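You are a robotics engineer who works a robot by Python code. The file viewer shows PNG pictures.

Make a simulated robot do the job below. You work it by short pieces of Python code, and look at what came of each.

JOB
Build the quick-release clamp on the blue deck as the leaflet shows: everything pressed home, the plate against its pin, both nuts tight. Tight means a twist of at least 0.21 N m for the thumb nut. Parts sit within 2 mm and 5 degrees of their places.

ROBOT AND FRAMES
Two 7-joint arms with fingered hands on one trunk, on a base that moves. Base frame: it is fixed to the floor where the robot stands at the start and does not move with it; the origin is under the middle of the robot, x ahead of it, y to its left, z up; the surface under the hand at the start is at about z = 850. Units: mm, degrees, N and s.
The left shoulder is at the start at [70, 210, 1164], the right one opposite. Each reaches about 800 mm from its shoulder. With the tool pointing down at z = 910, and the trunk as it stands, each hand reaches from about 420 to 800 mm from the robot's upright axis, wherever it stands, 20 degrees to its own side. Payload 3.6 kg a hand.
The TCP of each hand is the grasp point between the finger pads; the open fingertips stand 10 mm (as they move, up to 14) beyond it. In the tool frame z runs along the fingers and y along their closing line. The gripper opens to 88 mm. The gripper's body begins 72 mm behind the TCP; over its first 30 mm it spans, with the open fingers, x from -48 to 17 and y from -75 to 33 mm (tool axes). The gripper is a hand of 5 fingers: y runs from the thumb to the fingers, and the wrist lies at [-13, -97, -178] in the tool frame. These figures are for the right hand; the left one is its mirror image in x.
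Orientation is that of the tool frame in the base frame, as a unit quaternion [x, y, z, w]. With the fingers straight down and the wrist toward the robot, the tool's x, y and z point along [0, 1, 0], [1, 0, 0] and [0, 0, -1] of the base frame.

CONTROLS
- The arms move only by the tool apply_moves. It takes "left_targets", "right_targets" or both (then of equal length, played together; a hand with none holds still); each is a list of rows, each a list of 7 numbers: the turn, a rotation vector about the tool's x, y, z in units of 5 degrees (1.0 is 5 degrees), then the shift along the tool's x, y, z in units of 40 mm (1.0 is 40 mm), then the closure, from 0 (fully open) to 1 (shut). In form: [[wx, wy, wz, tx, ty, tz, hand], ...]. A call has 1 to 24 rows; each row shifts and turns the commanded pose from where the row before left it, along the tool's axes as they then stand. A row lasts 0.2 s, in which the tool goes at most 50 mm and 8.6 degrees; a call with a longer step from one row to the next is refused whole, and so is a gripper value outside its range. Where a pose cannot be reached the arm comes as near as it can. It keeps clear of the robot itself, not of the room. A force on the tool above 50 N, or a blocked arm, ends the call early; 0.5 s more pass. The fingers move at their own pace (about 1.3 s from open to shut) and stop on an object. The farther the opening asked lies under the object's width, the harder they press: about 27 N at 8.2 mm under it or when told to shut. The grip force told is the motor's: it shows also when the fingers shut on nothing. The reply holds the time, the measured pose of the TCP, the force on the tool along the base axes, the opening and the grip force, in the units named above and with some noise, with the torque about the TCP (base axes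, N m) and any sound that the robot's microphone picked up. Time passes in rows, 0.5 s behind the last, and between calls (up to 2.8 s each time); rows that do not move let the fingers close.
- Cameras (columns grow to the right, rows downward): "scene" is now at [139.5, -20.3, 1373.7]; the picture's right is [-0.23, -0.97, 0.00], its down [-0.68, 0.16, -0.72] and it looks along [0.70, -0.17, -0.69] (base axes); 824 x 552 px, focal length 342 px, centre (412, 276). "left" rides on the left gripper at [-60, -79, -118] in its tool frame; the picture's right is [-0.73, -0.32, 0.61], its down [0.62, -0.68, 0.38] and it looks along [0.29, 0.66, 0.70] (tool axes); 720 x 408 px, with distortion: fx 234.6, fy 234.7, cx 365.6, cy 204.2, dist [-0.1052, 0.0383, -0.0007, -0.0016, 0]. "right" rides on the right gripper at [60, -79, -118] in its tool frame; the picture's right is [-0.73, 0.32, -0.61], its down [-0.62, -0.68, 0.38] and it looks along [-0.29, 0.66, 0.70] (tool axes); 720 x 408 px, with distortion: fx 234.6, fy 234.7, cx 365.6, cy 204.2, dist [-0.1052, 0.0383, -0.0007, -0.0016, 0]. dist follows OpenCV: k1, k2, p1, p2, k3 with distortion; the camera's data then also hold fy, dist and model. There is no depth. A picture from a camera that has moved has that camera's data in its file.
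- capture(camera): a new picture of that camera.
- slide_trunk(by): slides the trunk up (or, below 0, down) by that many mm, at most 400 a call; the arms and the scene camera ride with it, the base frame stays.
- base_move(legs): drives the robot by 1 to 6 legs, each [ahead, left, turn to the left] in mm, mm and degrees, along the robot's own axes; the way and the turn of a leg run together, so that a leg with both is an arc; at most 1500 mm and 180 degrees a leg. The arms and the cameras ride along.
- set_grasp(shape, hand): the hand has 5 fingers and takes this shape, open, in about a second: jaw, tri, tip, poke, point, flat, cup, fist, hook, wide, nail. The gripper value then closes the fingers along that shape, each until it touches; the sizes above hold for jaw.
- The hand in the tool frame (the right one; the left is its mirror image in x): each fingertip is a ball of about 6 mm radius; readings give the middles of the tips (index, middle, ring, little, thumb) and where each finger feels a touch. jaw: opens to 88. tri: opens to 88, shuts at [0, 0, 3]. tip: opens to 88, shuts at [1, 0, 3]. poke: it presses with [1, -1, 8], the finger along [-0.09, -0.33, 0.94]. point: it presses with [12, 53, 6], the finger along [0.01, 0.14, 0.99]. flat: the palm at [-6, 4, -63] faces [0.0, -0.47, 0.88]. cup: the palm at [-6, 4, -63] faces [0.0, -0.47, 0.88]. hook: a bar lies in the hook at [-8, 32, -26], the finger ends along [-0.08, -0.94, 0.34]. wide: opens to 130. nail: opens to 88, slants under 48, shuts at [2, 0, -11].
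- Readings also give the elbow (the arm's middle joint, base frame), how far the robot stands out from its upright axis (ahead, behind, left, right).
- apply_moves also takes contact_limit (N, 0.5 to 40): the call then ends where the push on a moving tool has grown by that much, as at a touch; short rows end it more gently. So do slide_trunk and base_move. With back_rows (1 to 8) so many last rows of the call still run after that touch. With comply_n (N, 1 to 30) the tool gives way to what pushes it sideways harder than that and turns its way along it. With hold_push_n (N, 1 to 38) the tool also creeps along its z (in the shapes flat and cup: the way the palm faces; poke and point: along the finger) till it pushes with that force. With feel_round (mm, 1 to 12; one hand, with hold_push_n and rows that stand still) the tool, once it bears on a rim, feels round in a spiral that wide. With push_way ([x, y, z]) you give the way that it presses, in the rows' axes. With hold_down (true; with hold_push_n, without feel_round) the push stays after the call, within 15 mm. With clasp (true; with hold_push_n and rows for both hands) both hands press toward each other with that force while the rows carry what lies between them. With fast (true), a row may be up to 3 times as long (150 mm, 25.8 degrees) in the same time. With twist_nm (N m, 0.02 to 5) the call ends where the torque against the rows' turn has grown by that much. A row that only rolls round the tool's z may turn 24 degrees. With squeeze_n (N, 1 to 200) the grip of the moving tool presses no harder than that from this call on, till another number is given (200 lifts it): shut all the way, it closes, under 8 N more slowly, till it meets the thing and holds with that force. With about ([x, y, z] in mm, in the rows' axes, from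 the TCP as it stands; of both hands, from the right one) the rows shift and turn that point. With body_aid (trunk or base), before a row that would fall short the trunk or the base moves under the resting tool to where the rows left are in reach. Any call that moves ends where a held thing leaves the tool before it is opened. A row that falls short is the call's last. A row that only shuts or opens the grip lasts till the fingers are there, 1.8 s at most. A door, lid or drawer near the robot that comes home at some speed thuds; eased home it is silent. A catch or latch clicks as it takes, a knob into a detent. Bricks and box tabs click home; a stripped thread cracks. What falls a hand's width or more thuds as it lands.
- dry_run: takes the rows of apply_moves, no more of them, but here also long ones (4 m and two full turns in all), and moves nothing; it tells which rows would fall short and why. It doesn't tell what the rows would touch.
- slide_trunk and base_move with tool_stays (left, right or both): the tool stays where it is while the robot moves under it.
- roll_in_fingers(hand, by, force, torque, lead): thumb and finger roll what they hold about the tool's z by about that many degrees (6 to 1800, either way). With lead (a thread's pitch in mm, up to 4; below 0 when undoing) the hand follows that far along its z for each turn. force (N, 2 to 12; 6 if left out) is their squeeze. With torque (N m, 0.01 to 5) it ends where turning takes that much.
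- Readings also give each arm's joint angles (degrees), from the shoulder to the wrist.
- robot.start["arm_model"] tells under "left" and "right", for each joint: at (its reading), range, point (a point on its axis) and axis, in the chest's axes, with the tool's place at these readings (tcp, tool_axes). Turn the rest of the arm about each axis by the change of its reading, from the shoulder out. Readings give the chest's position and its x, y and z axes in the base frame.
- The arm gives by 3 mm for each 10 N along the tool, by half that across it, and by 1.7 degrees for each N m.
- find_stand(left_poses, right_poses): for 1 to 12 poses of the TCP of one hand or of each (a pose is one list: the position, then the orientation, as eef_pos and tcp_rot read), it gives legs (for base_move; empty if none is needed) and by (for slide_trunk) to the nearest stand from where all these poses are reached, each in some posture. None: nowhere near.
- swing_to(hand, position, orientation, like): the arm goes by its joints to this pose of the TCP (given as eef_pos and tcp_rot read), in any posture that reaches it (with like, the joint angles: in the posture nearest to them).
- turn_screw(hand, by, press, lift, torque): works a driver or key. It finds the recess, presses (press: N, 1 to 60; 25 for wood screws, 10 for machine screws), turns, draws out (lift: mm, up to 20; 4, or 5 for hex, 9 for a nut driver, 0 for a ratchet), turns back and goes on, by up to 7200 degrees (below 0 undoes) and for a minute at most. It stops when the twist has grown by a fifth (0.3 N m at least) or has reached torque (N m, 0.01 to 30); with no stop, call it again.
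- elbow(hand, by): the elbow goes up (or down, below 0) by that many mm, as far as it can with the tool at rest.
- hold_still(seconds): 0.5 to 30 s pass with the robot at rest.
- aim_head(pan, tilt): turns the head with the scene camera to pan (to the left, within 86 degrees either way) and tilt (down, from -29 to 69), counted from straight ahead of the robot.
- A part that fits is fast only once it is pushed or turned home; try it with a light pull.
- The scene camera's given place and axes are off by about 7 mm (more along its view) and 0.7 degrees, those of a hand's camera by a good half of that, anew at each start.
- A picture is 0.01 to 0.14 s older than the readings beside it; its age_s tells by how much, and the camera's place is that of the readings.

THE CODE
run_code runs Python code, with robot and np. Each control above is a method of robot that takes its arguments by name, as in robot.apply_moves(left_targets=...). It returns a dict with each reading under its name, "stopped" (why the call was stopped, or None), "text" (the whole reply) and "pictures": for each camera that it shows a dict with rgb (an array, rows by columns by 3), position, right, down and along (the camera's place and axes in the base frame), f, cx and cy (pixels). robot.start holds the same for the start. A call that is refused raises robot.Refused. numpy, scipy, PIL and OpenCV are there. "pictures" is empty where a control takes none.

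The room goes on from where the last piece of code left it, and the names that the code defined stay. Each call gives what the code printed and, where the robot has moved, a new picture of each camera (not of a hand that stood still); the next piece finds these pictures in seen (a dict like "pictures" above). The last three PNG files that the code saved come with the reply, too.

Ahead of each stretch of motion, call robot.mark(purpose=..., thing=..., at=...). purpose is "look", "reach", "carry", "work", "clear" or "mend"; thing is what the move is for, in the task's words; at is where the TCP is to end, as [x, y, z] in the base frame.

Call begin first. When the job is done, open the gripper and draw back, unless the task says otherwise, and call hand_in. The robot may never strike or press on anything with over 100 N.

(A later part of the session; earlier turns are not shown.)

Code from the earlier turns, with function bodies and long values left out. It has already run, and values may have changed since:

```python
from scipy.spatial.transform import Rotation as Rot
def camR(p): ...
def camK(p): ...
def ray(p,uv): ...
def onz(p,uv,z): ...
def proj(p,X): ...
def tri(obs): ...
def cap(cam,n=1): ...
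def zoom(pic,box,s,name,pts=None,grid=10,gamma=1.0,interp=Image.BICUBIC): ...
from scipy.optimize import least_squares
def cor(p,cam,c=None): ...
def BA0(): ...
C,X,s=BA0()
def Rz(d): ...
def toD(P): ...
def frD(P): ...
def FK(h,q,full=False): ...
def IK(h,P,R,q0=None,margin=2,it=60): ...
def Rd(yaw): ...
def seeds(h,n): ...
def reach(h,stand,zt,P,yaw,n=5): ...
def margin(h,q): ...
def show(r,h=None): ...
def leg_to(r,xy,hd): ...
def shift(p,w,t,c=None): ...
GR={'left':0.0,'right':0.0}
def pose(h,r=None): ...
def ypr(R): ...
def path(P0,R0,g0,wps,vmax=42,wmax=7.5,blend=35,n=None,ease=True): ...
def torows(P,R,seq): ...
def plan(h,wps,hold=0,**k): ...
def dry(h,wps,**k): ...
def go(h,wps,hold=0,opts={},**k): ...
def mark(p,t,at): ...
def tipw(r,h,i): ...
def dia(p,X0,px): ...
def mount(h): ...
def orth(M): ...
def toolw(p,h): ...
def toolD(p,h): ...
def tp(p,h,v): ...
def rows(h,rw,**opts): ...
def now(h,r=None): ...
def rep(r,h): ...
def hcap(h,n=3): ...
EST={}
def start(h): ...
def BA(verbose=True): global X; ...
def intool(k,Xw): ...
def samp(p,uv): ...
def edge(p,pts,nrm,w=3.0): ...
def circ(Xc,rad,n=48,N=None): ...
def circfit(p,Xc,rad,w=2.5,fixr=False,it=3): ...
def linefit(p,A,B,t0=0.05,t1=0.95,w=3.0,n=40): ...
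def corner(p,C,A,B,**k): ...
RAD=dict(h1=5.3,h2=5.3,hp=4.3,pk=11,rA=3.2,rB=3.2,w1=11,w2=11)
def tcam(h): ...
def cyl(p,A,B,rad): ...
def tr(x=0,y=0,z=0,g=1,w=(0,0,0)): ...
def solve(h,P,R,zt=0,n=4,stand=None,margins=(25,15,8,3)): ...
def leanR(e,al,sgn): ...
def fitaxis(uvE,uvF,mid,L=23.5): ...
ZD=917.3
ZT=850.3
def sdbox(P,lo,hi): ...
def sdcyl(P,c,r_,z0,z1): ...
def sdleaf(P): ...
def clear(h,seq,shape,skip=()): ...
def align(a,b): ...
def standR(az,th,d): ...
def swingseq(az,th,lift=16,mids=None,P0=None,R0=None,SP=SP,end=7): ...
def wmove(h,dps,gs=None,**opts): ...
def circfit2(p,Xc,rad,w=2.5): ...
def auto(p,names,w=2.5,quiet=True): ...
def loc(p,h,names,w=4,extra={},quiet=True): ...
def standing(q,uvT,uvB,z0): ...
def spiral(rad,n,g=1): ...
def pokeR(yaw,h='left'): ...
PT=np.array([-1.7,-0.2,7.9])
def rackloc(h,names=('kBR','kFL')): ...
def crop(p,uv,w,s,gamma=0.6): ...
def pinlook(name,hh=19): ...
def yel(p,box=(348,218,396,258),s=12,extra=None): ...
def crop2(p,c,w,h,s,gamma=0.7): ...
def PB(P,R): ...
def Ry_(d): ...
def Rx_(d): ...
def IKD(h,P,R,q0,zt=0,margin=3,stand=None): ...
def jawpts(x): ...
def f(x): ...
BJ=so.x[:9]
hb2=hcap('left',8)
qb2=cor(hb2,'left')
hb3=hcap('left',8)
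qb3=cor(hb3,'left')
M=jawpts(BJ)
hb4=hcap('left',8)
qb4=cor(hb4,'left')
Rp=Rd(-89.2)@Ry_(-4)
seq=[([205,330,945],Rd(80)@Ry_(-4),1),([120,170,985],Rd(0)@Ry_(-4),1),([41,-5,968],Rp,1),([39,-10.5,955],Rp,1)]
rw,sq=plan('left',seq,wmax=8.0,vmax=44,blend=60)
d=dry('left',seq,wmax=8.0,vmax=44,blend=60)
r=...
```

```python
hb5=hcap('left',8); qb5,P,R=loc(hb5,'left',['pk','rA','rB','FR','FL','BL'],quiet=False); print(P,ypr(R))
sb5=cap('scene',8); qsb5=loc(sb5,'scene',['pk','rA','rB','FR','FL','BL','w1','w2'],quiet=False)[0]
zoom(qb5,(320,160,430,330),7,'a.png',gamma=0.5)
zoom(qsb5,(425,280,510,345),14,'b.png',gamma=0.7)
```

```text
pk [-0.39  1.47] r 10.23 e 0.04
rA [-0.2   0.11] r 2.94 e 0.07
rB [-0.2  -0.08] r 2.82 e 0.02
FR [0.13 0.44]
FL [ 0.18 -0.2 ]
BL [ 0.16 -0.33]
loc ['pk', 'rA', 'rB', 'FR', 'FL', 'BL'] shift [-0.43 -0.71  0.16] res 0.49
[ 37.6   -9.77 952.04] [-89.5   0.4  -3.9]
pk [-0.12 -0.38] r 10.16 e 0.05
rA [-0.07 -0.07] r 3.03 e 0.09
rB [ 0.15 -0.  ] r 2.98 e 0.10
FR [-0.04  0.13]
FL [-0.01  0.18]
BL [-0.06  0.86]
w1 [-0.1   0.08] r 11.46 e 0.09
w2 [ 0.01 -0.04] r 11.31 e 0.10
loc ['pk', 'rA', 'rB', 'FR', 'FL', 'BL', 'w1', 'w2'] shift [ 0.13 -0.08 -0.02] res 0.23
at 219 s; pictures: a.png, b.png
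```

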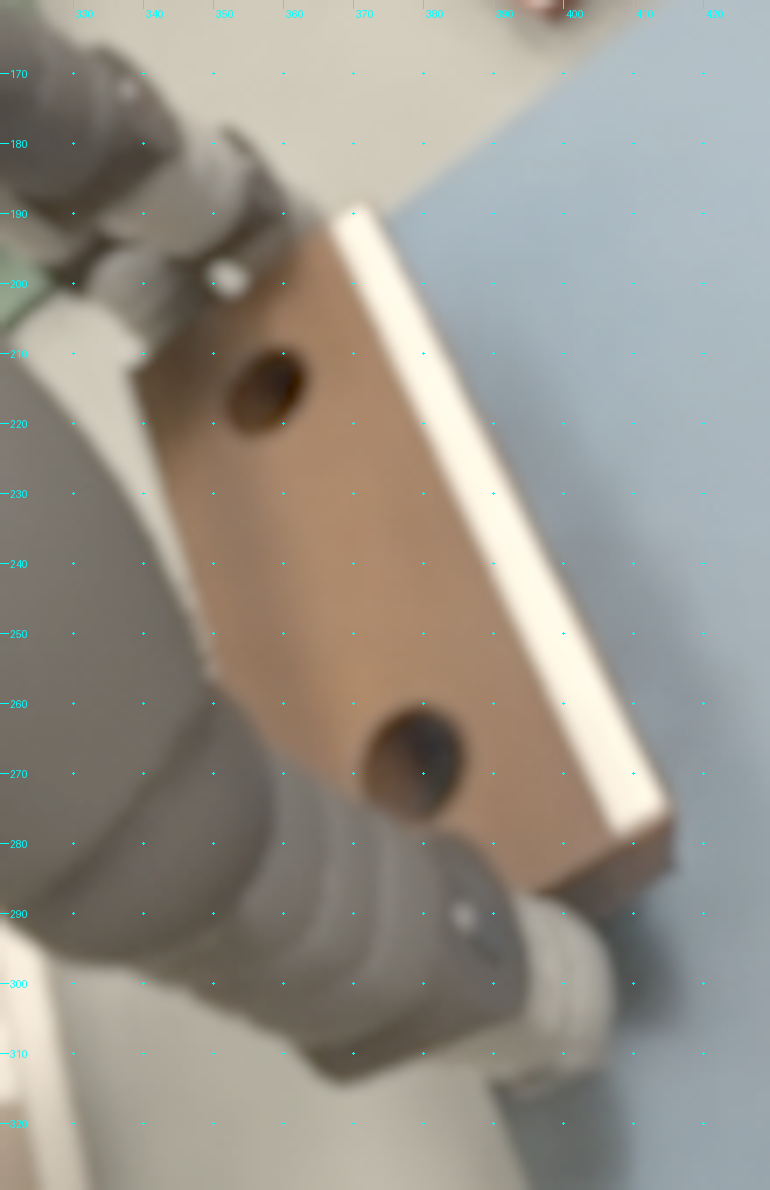

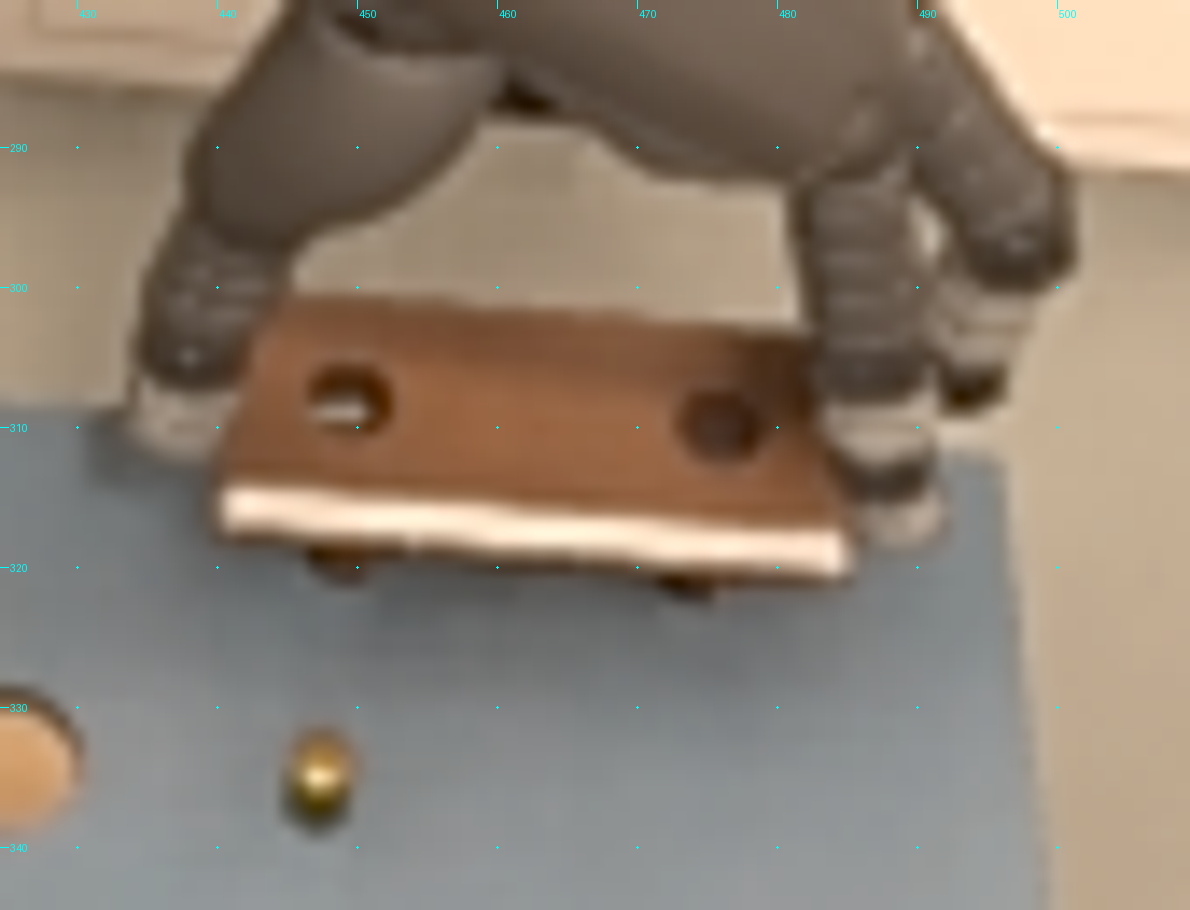

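```python
def ring(p,C,r,n=40):
    q=proj(p,circ(np.array(C,float),r,n)); return np.r_[q,q[:1]]
def deckov(p):
    o=[ring(p,X['pk'],10.4)]+cyl(p,X['hp'],X['hp']+[0,0,10],4)
    for s_ in ('s1','s2'): o+=cyl(p,X[s_]*[1,1,0]+[0,0,ZD],X[s_],2.5)
    for A,B in [('FL','FR'),('FL','BL'),('FR','BR'),('BL','BR')]: o.append(proj(p,np.linspace(X[A],X[B],20)))
    return o
zoom(qb5,(420,190,540,340),8,'a.png',gamma=0.7,pts=deckov(qb5))
zoom(qb5,(370,110,500,200),9,'b.png',gamma=0.7,pts=deckov(qb5))
zoom(qsb5,(405,295,510,385),11,'c.png',gamma=0.7,pts=deckov(qsb5))
```

```text
at 219 s; pictures: a.png, b.png, c.png
```

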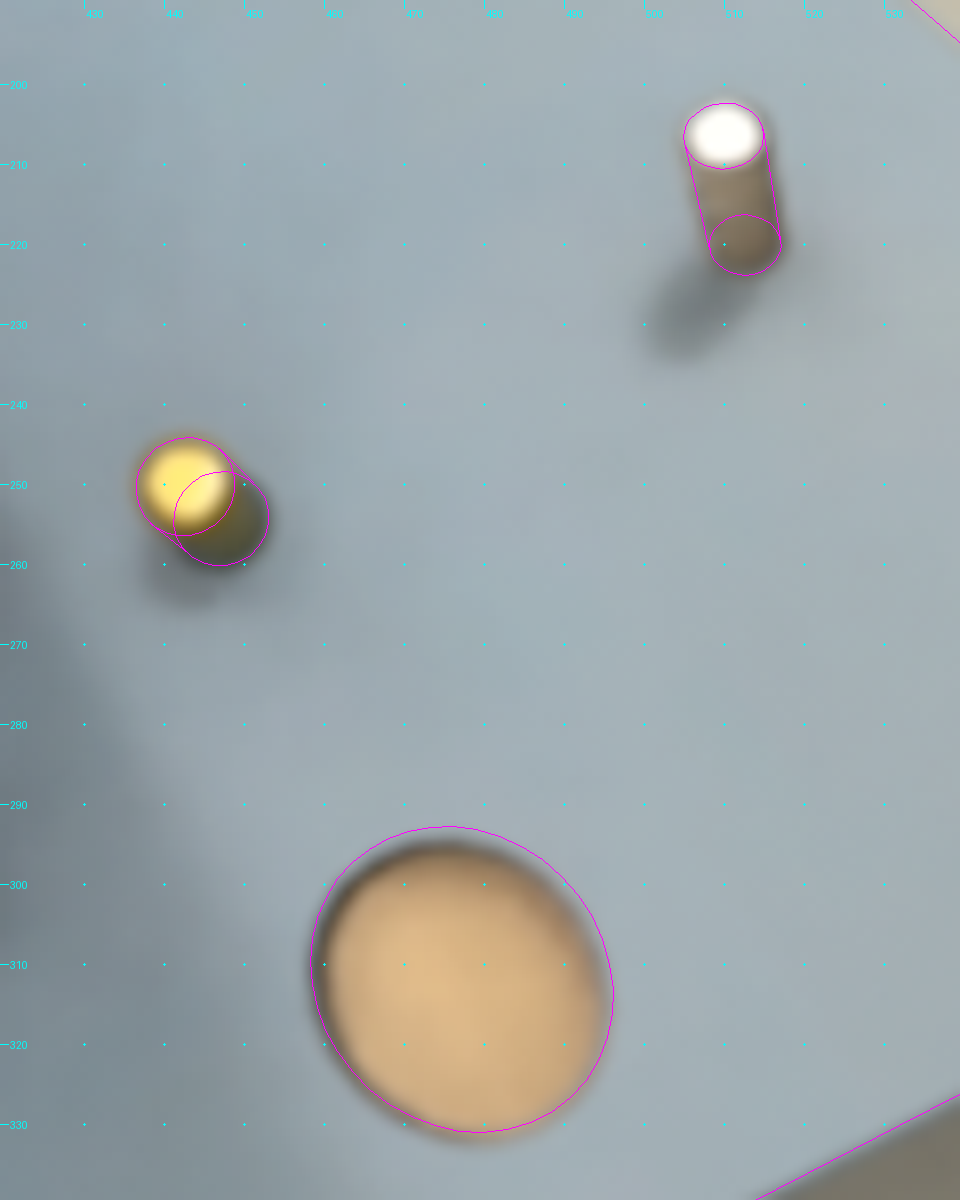

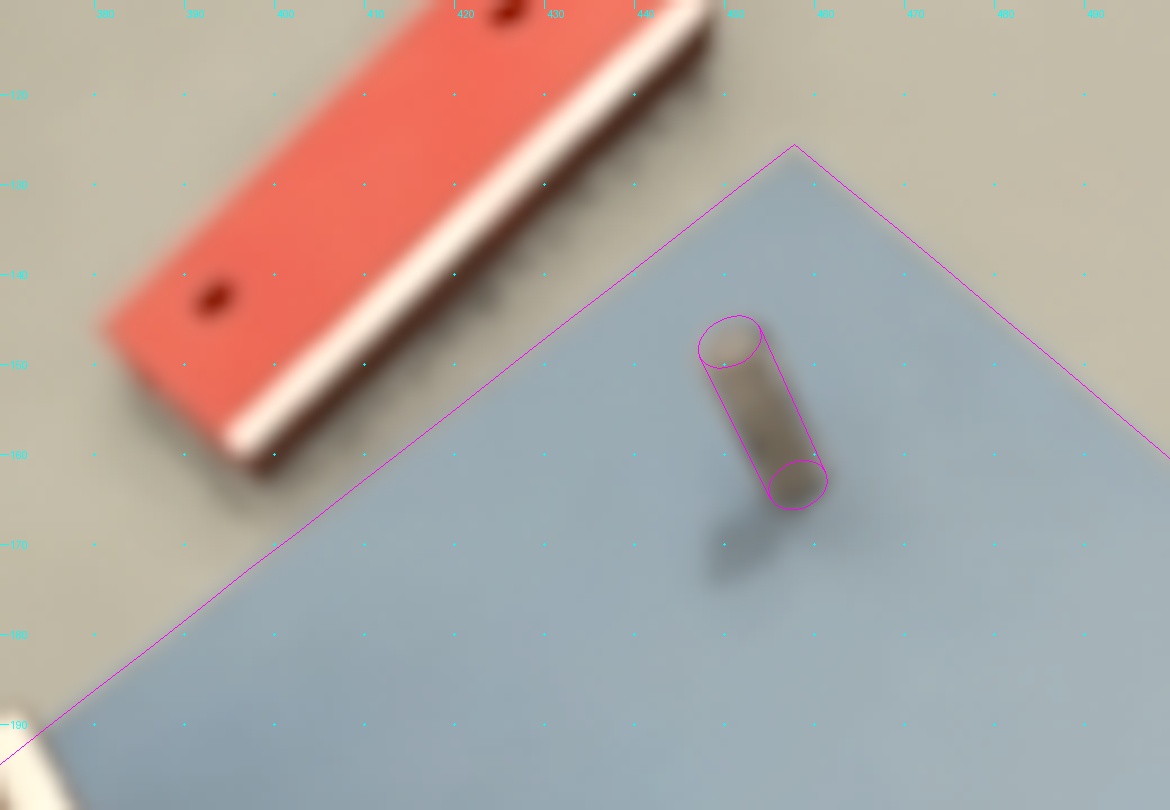

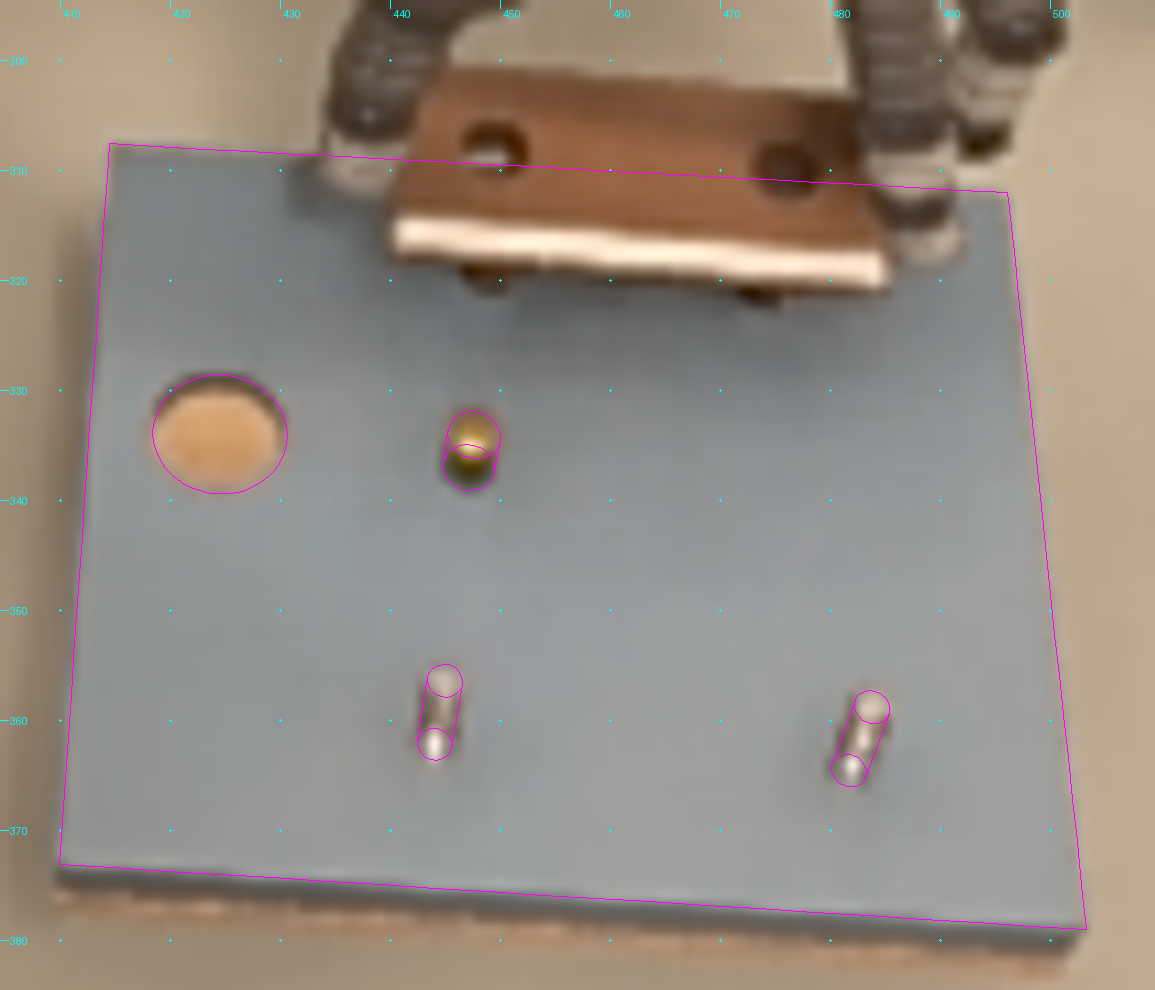

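```python
X['PN']=X['hp']*[1,1,0]+[0,0,927.5]
qb5,P5,R5=loc(hb5,'left',['rA','rB','FR','FL','BL'],extra={'s1':(510.0,206.4),'PN':(442.6,250.0)}); print(P5,ypr(R5))
uv,Xc,rad,e=circfit2(qb5,X['pk'],10.4); print(toD(Xc),rad,e); X['pk']=Xc; RAD['pk']=10.3
qsb5=loc(sb5,'scene',['pk','rA','rB','FR','FL','w1','w2'])[0]
JL={k:v-np.array([0,0,ZT]) for k,v in jawpts(np.r_[0,0,0,BJ[3:]]).items()}
def fitpose(model,obs,P0,R0,sdP=(5,5,5),sdR=(1.5,1.5,5),zprior=None):
    def f(x):
        R=Rot.from_rotvec(np.radians(x[3:])).as_matrix()@R0; P=P0+x[:3]
        return np.r_[np.concatenate([(proj(p,frD(P+R@model[k]))[0]-uv)/sg for p,o,sg in obs for k,uv in o.items()]),x/np.r_[sdP,sdR]]
    so=least_squares(f,np.zeros(6),loss='soft_l1',f_scale=1.5); x=so.x
    print('fit res',np.round(so.fun[:-6],1),'sd',np.sqrt(np.diag(np.linalg.pinv(so.jac.T@so.jac))))
    return P0+x[:3],Rot.from_rotvec(np.radians(x[3:])).as_matrix()@R0
oh={'A':(357.5,215.5),'B':(378.8,268.9),'nLt':(338.2,212.7),'iL':(366.4,191.6),'lL':(371.3,187.9),'lR':(415.2,274.5),'iR':(407.8,279.0)}
os_={'B':(449.5,308.0),'A':(476.0,310.0),'iR':(440.4,314.2),'lR':(439.9,317.4),'iL':(484.6,317.3),'lL':(485.2,320.5)}
Pj,Rj=fitpose(JL,[(qb5,oh,0.35),(qsb5,os_,0.3)],np.array([38,-9,942.]),Rz(180))
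print(Pj,np.degrees(Rot.from_matrix(Rj@Rz(180).T).as_rotvec()))
for k,p in [('A',qb5),('B',qb5),('A',qsb5),('B',qsb5)]:
    C=Pj+Rj@JL[k]; uv,Xc,rad,e=circfit(p,frD(C),5.1,2.0); print(k,uv,toD(Xc),rad,e)
for k in 'AB': print(k,'bottom',Pj+Rj@(JL[k]*[1,1,0]))
print(toD(X['h1']),toD(X['h2']))
```

```text
loc ['rA', 'rB', 'FR', 'FL', 'BL', 's1', 'PN'] shift [-0.31 -0.63  0.2 ] res 0.18
[ 37.69  -9.69 952.07] [-89.49   0.4   -3.91]
[  6.62  53.04 917.45] 10.232272071269842 0.0507925521988217
loc ['pk', 'rA', 'rB', 'FR', 'FL', 'w1', 'w2'] shift [0.1  0.04 0.06] res 0.09
fit res [ 0.8  0.5  0.1  0.1 -1.8  1.2 -0.2 -0.6  0.7 -1.2  0.3  0.1 -0.1  0.4 -0.2  0.2 -0.6  0.4  0.7  0.1  2.2 -2.1  1.3  1.3 -0.2 -0.8] sd [0.26 0.3  0.44 0.37 0.84 0.18]
[ 37.61  -8.06 942.  ] [ 1.92 -1.22  0.29]
A [357.7  215.45] [ 37.49 -30.67 952.34] 4.917583583436463 0.08684020246492338
B [378.56 268.76] [ 37.37  13.37 953.81] 5.072341247009702 0.09617179738176748
A [475.88 310.02] [ 37.72 -30.54 952.34] 5.157709652212586 0.04909566351312511
B [449.57 307.98] [ 37.46  13.33 953.81] 5.030922179463983 0.09536936985495298
A bottom [ 37.72 -30.06 941.26]
B bottom [ 37.49  13.93 942.73]
[ 38.9   11.19 917.52] [ 39.24 -32.77 917.51]
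at 219 s; pictures: none, as the robot has not moved
```

```python
def movepart(P,R,C,Cn,w):
    Q=Rot.from_rotvec(np.radians(w)).as_matrix(); return np.array(Cn)+Q@(P-np.array(C)),Q@R
DM=(toD(X['h1'])+toD(X['h2']))/2
Pn,Rn=movepart(P5,R5,[37.7,-8.25,942.0],[DM[0],DM[1],929.8],[-1.7,0.6,0.15])
EST['left']=(P5,R5)
r=go('left',[(Pn,Rn,1)],vmax=10); print(EST)
def jawmeas(P0,R0):
    h=hcap('left',8); q,P,R=loc(h,'left',['pk','rA','rB','FR','FL','BL']); s=cap('scene',8); qs=loc(s,'scene',['pk','rA','rB','FR','FL','w1','w2'])[0]
    out={}
    for k in 'AB':
        C=P+R@(R5.T@(Pj+Rj@JL[k]-P5)); u1=circfit(q,frD(C),5.05,2.0)[0]; u2=circfit(qs,frD(C),5.05,2.0)[0]
        out[k]=toD(tri([(q,u1),(qs,u2)])[0]); print(k,'by hand pose',C,'tri',out[k],'px',u1,u2)
    print('hand',P,ypr(R)); return q,qs,P,R,out
qb6,qsb6,P6,R6,o6=jawmeas(Pn,Rn)
```

```text
[left] t=220.4 P [ 39.88 -12.53 939.52] ypr [-89.52  -1.12  -4.64] (± [ 0.31 -1.04  0.58] ) F [-0.15  0.37 -0.1 ] T [0.   0.   0.02] gap 74.9 gf 7.3 q [  95   39 -117  106  104  -30  -19] tips [-7.3, 42.2, 5.4] [0.2, -42.1, 3.1]
   left_touch : [[-7.3, 36.1, 1.8], [6.2, 36.6, 3.8], None, None, [0.4, -37.9, 0.9]]
   left joints allow a turn about the tool's z of : [90.0, 0.0]
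{}
loc ['pk', 'rA', 'rB', 'FR', 'FL', 'BL'] shift [-0.03  0.33  0.46] res 0.16
loc ['pk', 'rA', 'rB', 'FR', 'FL', 'w1', 'w2'] shift [0.04 0.08 0.01] res 0.09
A by hand pose [ 39.61 -33.06 940.89] tri [ 39.51 -32.96 941.27] px [357.78 215.48] [476.31 312.8 ]
B by hand pose [ 39.42  10.95 941.18] tri [ 39.31  10.96 941.87] px [378.49 268.58] [450.36 311.07]
hand [ 39.81 -12.33 940.06] [-89.53  -1.14  -4.65]
at 220 s; pictures: scene, left
```

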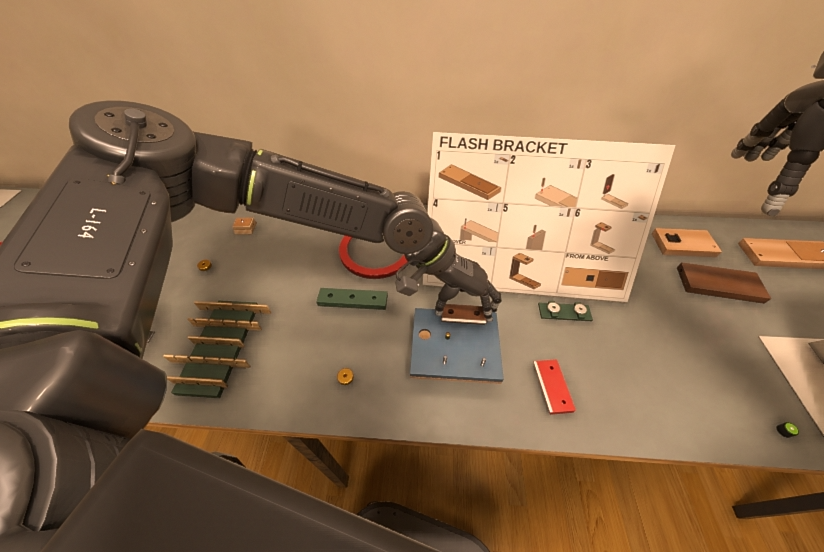

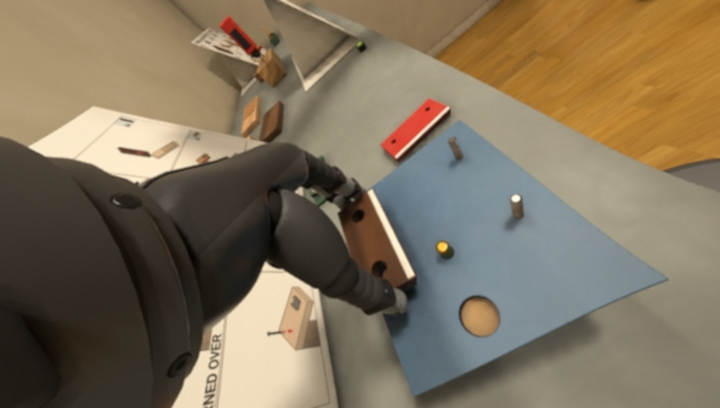

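```python
mark('carry','brown jaw',[39.5,-12.1,934])
dn=[float(x) for x in R6.T@np.array([0,0,-1.])]
r=wmove('left',[[-0.35,0.22,-1.5]])
r=rows('left',[tr()]*8,hold_push_n=2,push_way=dn)
qb7,qsb7,P7,R7,o7=jawmeas(Pn,Rn)
```

```text
[left] t=220.9 P [ 40.25 -11.71 938.95] ypr [-89.5   -1.16  -4.65] (± [-0.56  0.21  0.75] ) F [ 0.32 -0.52  1.8 ] T [-0.05  0.04  0.  ] gap 75.0 gf 7.1 q [  94   39 -117  106  104  -29  -19] tips [-5.7, 41.7, 6.1] [0.2, -42.1, 3.1]
   left_touch : [[-7.2, 35.8, -0.1], [7.0, 35.8, 2.6], None, None, [-0.4, -38.5, 0.7]]
   left joints allow a turn about the tool's z of : [90.0, 0.0]
[left] t=223.2 P [ 39.78 -12.38 937.72] ypr [-89.56  -1.16  -4.62] (± [ 0.   -0.17  0.58] ) F [-0.52  0.76  0.  ] T [ 0.    0.02 -0.02] gap 75.0 gf 6.7 q [  94   39 -117  106  104  -29  -19] tips [-7.0, 40.9, 5.0] [0.4, -43.3, 2.6]
   left_mean force : [-0.21, -0.17, 1.16]
   left_touch : [[-6.8, 36.1, 1.0], [7.3, 36.5, 2.8], None, None, [0.1, -37.9, 0.4]]
   right_mean force : [0.01, -0.08, 0.08]
   left joints allow a turn about the tool's z of : [90.0, 0.0]
loc ['pk', 'rA', 'rB', 'FR', 'FL', 'BL'] shift [-0.24 -0.08  0.1 ] res 0.17
loc ['pk', 'rA', 'rB', 'FR', 'FL', 'w1', 'w2'] shift [0.03 0.1  0.07] res 0.10
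A by hand pose [ 39.29 -33.25 938.7 ] tri [ 39.17 -32.75 939.28] px [358.3  215.76] [476.01 313.31]
B by hand pose [ 39.11  10.75 938.96] tri [ 38.89  11.46 940.08] px [378.88 269.34] [449.94 311.68]
hand [ 39.5  -12.53 937.85] [-89.56  -1.18  -4.64]
at 223 s; pictures: scene
```

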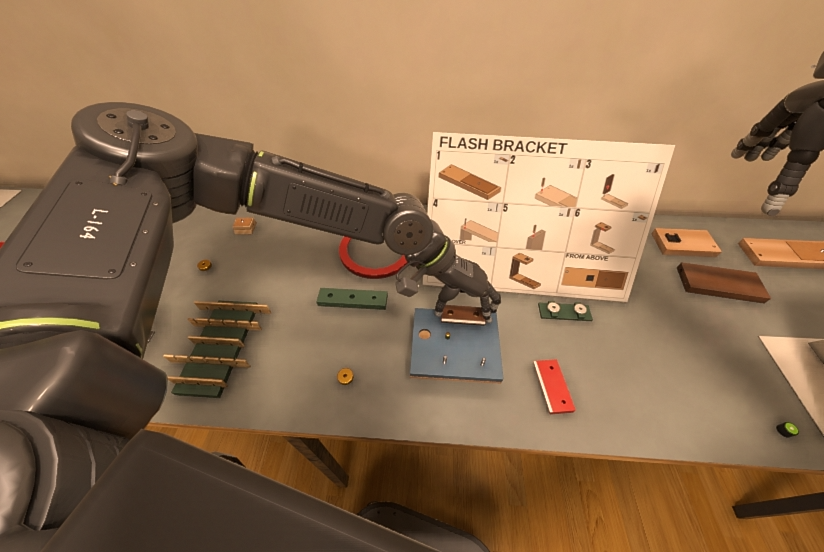

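```python
r=rows('left',[tr()]*8,hold_push_n=3,push_way=dn)
qb7,qsb7,P7,R7,o7=jawmeas(Pn,Rn)
zoom(qb7,(335,180,430,320),8,'a.png',gamma=0.5)
zoom(qsb7,(425,285,510,345),14,'b.png',gamma=0.7)
```

```text
[left] t=225.1 P [ 40.42 -11.83 930.29] ypr [-89.44  -1.15  -4.66] (± [ 0.16 -0.28  0.01] ) F [ 0.67 -1.13  0.7 ] T [-0.01 -0.01 -0.01] gap 74.3 gf 6.7 q [  94   39 -117  106  104  -29  -20] tips [-6.9, 41.9, 5.9] [0.4, -43.3, 2.6]
   left_mean force : [-0.6, -0.76, 0.18]
   left_touch : [[-6.8, 36.0, 1.5], [6.7, 36.5, 3.4], None, None, [0.3, -37.8, 1.7]]
   right_mean force : [-0.18, 0.12, -0.07]
   left joints allow a turn about the tool's z of : [90.0, 0.0]
loc ['pk', 'rA', 'rB', 'FR', 'FL', 'BL'] shift [-0.65 -0.18  0.62] res 0.19
loc ['pk', 'rA', 'rB', 'FR', 'FL', 'w1', 'w2'] shift [0.03 0.08 0.05] res 0.10
A by hand pose [ 39.4  -32.9  931.78] tri [ 38.42 -32.63 931.15] px [358.67 215.58] [475.06 316.89]
B by hand pose [ 39.17  11.11 932.05] tri [ 39.14  10.98 930.45] px [379.31 269.31] [449.52 315.06]
hand [ 39.58 -12.18 930.94] [-89.48  -1.16  -4.7 ]
at 225 s; pictures: scene, left, a.png, b.png
```

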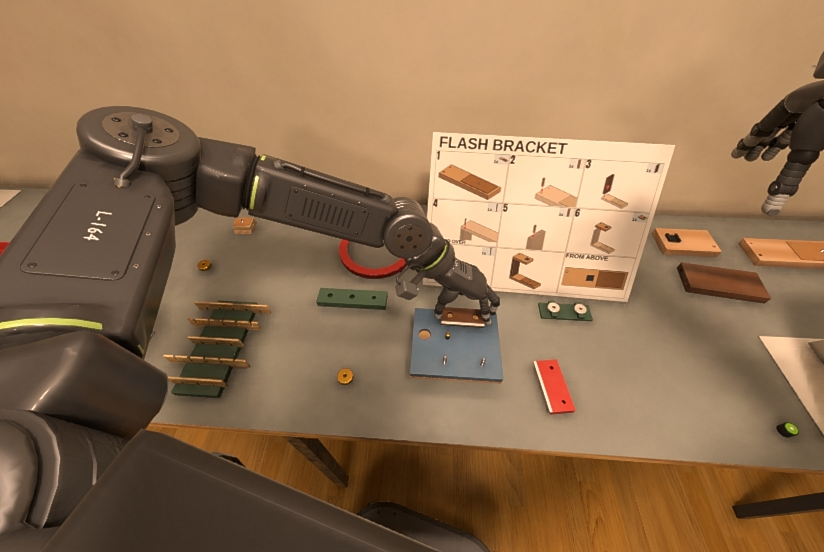

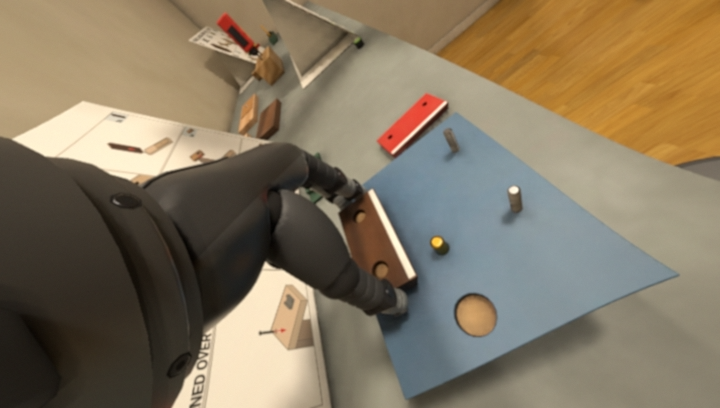

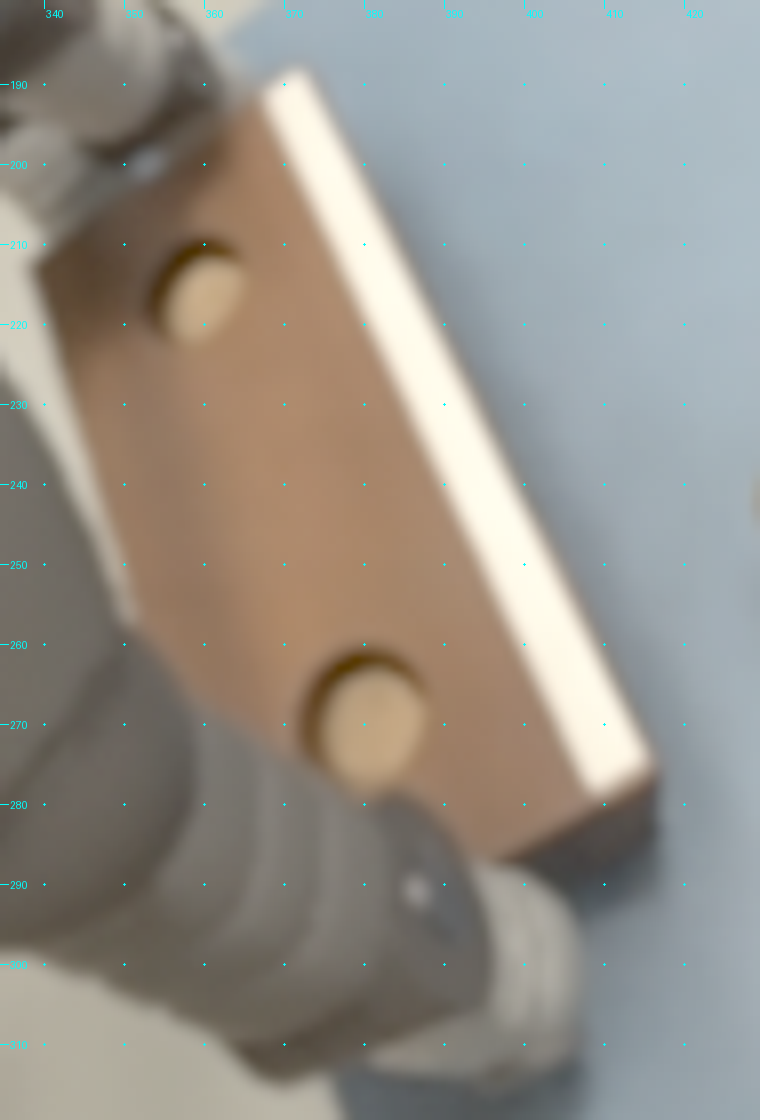

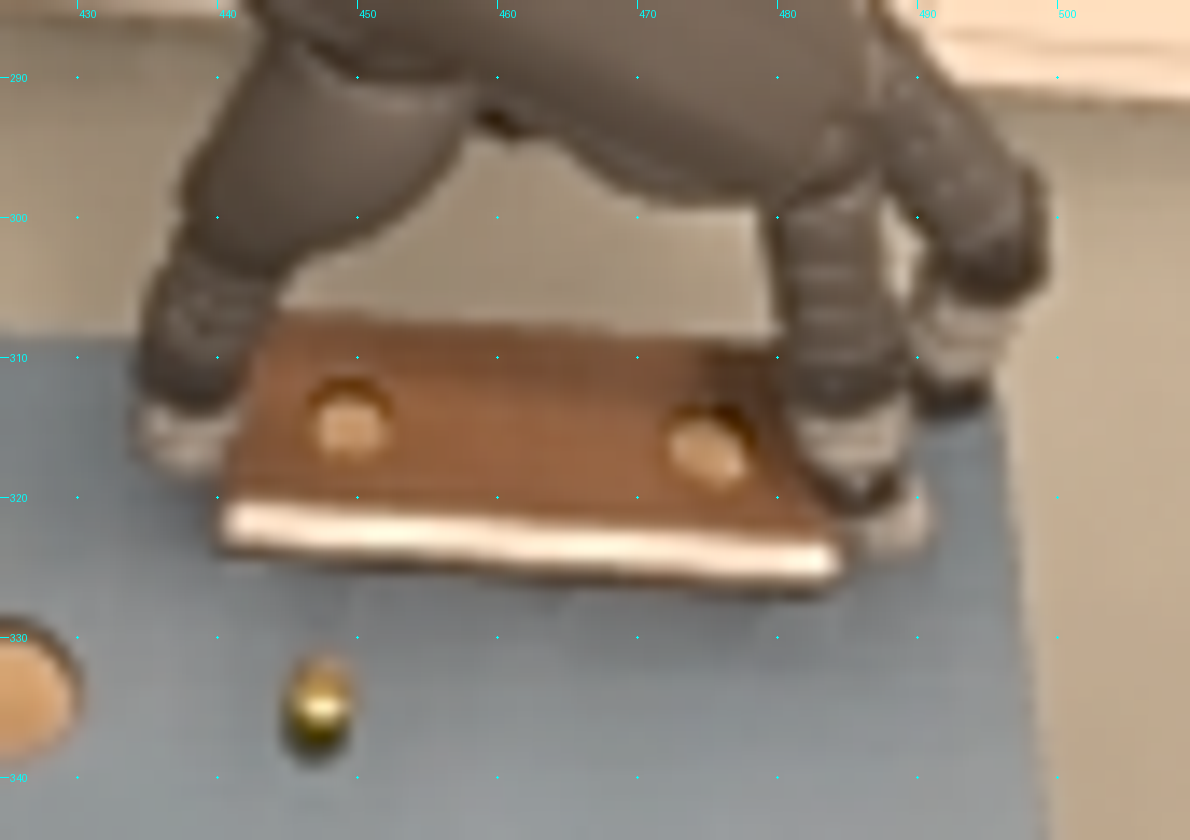

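```python
r=rows('left',[tr()]*5,hold_push_n=4,push_way=dn); print(r['left_fingertips'])
h=hcap('left',8); q,P,R=loc(h,'left',['pk','rA','rB','FR','FL','BL']); print(P,ypr(R))
zoom(q,(335,180,430,320),8,'a.png',gamma=0.5)
```

```text
[left] t=226.3 P [ 40.13 -12.39 929.02] ypr [-89.46  -1.2   -4.61] (± [-0.29 -0.57  0.88] ) F [-0.07  0.19  3.5 ] T [ 0.   -0.01  0.01] gap 74.0 gf 7.0 q [  93   38 -117  105  104  -29  -20] tips [-6.9, 41.9, 5.9] [0.4, -43.3, 2.6]
   left_mean force : [-0.33, -0.7, 1.66]
   left_touch : [[-6.9, 35.2, 0.0], [6.7, 35.7, 3.4], None, None, [-0.2, -37.8, 0.4]]
   right_mean force : [0.01, 0.16, 0.02]
   left joints allow a turn about the tool's z of : [90.0, 0.0]
[[-6.9, 41.9, 5.9], [7.1, 40.7, 3.9], [20.9, -4.3, -54.5], [31.3, -3.5, -59.1], [0.4, -43.3, 2.6]]
loc ['pk', 'rA', 'rB', 'FR', 'FL'] shift [-0.28  0.2  -0.29] res 0.17
[ 39.74 -12.28 928.74] [-89.5   -1.2   -4.59]
at 226 s; pictures: scene, a.png
```

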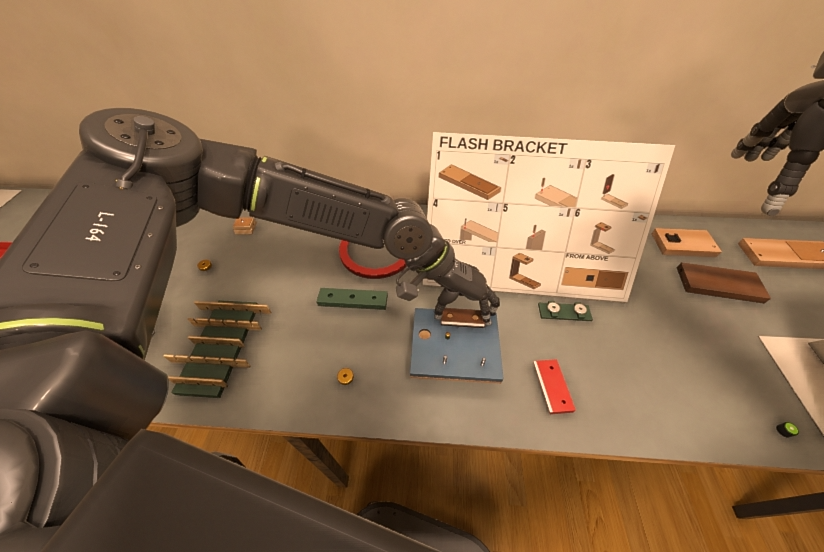

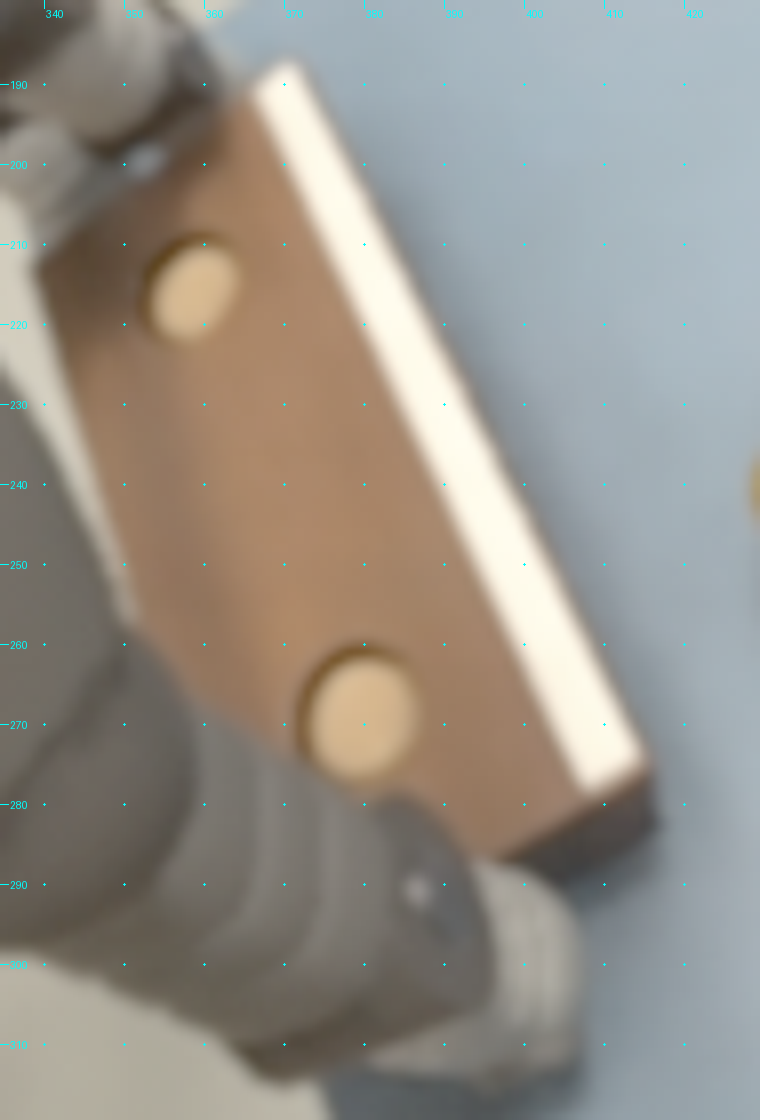

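```python
Rk=pokeR(-80)
Pq=np.array([39.0,2.0,930.0])
Tk=Pq+[0,0,14]-Rk@PT
print(solve('left',Tk,Rk,zt=55)[:2],solve('left',Tk+[0,-26,-25],Rk,zt=55)[:2])
mark('clear','brown jaw',Tk)
r=rows('left',[tr(z=-1.2,g=0.06),tr(g=0.05)])
seq=[([39.7,-12,946],None,0.05),(Tk+[0,0,3],Rk,0.3)]
d=dry('left',seq,blend=8)
mark('reach','brown jaw',Tk)
r=go('left',seq,blend=8)
r=robot.set_grasp(shape='poke',hand='left'); GR['left']=0; rep(r,'left')
```

```text
(25, array([  88.72,   52.68, -114.51,  114.42,  101.9 ,  -11.94,  -20.2 ])) (25, array([  88.53,   45.64, -118.88,  110.29,   94.73,   -6.34,  -11.81]))
[left] t=228.4 P [ 40.27 -11.95 928.93] ypr [-89.46  -1.17  -4.62] (± [-0.27 -0.62  0.87] ) F [ 0.15 -0.37 -0.1 ] T [-0.    0.01 -0.01] gap 81.9 gf 0.1 q [  93   39 -117  105  104  -29  -20] tips [-7.3, 47.4, 2.8] [-0.5, -48.2, 2.0]
   left joints allow a turn about the tool's z of : [90.0, 0.0]
5 rows
every row is in reach
left fingertips at the last pose, as now bent (base frame): [[849.0, 10.0, 968.0], [863.0, 6.0, 967.0], [894.0, 69.0, 996.0], [903.0, 70.0, 999.0], [873.0, 97.0, 937.0]]
[left] t=230.7 P [ 40.85   4.51 953.78] ypr [-78.81 -19.34  -5.3 ] (± [-0.37 -0.83  0.12] ) F [-0.11  0.82  0.1 ] T [-0.01 -0.04 -0.01] gap 64.3 gf 0.1 q [  89   52 -116  115   97  -10  -16] tips [-6.5, 36.7, 3.5] [0.1, -36.9, 3.1]
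   left joints allow a turn about the tool's z of : [0.0, 0.0]
[left] t=232.3 P [ 40.72   4.55 953.95] ypr [-78.83 -19.35  -5.28] (± [-0.37 -0.81  0.15] ) F [-0.06  0.41 -0.2 ] T [ 0.   -0.03 -0.03] gap 0.2 gf 0.0 q [  89   52 -116  115   97  -10  -16] tips [-2.1, 4.8, 3.8] [-10.0, 0.4, -32.1]
at 232 s; pictures: scene, left
```

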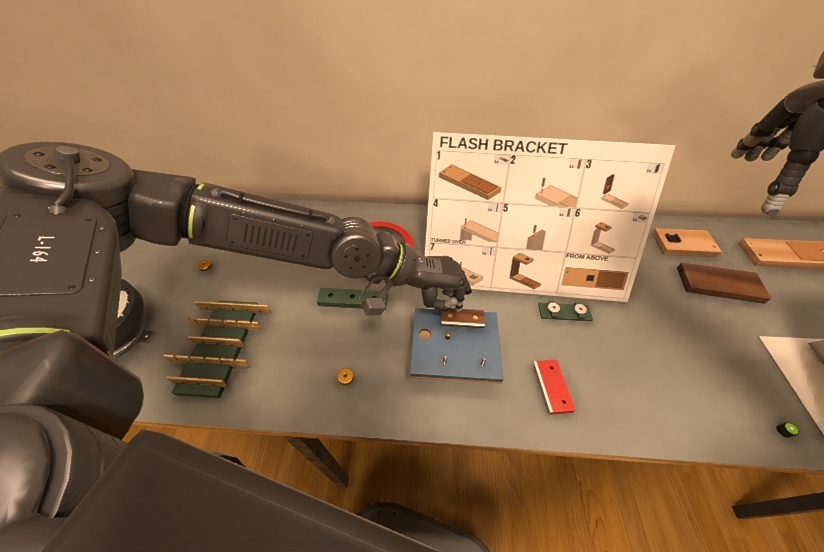

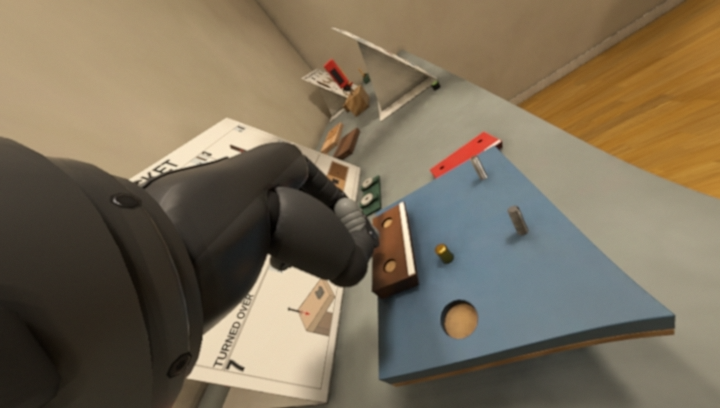

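```python
hj0=hcap('left',8); qj0,P,R=loc(hj0,'left',['pk','FR','FL','BL']); print(P)
zoom(qj0,(360,190,470,310),9,'a.png',gamma=0.6)
EST['left']=(P,R)
mark('work','brown jaw',Pq-Rk@PT)
r=go('left',[(Pq+[0,0,1.5]-Rk@PT,Rk,0)],vmax=10)
r=rows('left',[tr(g=0)]*9,hold_push_n=32)
h=hcap('left',8); q,P,R=loc(h,'left',['pk','FR','FL','BL']); print(P,P+R@h['tips'][0])
zoom(q,(340,190,450,310),9,'b.png',gamma=0.6)
```

```text
loc ['pk', 'FR', 'FL', 'BL'] shift [-0.34 -0.31 -0.15] res 0.40
[ 40.43   4.32 953.75]
[left] t=233.4 P [ 39.77   4.76 938.95] ypr [-79.3  -19.33  -5.39] (± [ 0.02 -1.25  0.15] ) F [-0.2   0.24  0.5 ] T [-0.04 -0.01  0.01] gap 0.2 gf 0.1 q [  85   52 -114  113  100  -10  -21] tips [-1.6, 0.9, 2.5] [-4.9, -2.7, -35.1]
   left joints allow a turn about the tool's z of : [0.0, 0.0]
[left] t=235.4 P [ 40.75   5.99 935.61] ypr [-79.13 -20.29  -5.36] (± [-1.09 -0.27  1.19] ) F [-0.08  5.03 31.6 ] T [-0.11  0.08 -0.04] gap 0.2 gf 0.1 q [  82   53 -111  112  102  -11  -25] tips [-2.1, 0.1, 1.9] [-4.9, -2.7, -35.1]
   left_mean force : [1.42, 3.08, 24.32]
   left_touch : [[-0.8, 4.0, 7.8], None, None, None, None]
   right_mean force : [-0.03, 0.03, 0.05]
   left joints allow a turn about the tool's z of : [0.0, 0.0]
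   heard : snap
loc ['pk', 'FR', 'FL', 'BL'] shift [-1.09 -0.35  0.78] res 0.38
[ 39.68   5.7  936.33] [ 37.58   4.6  934.78]
at 235 s; pictures: scene, left, a.png, b.png
```

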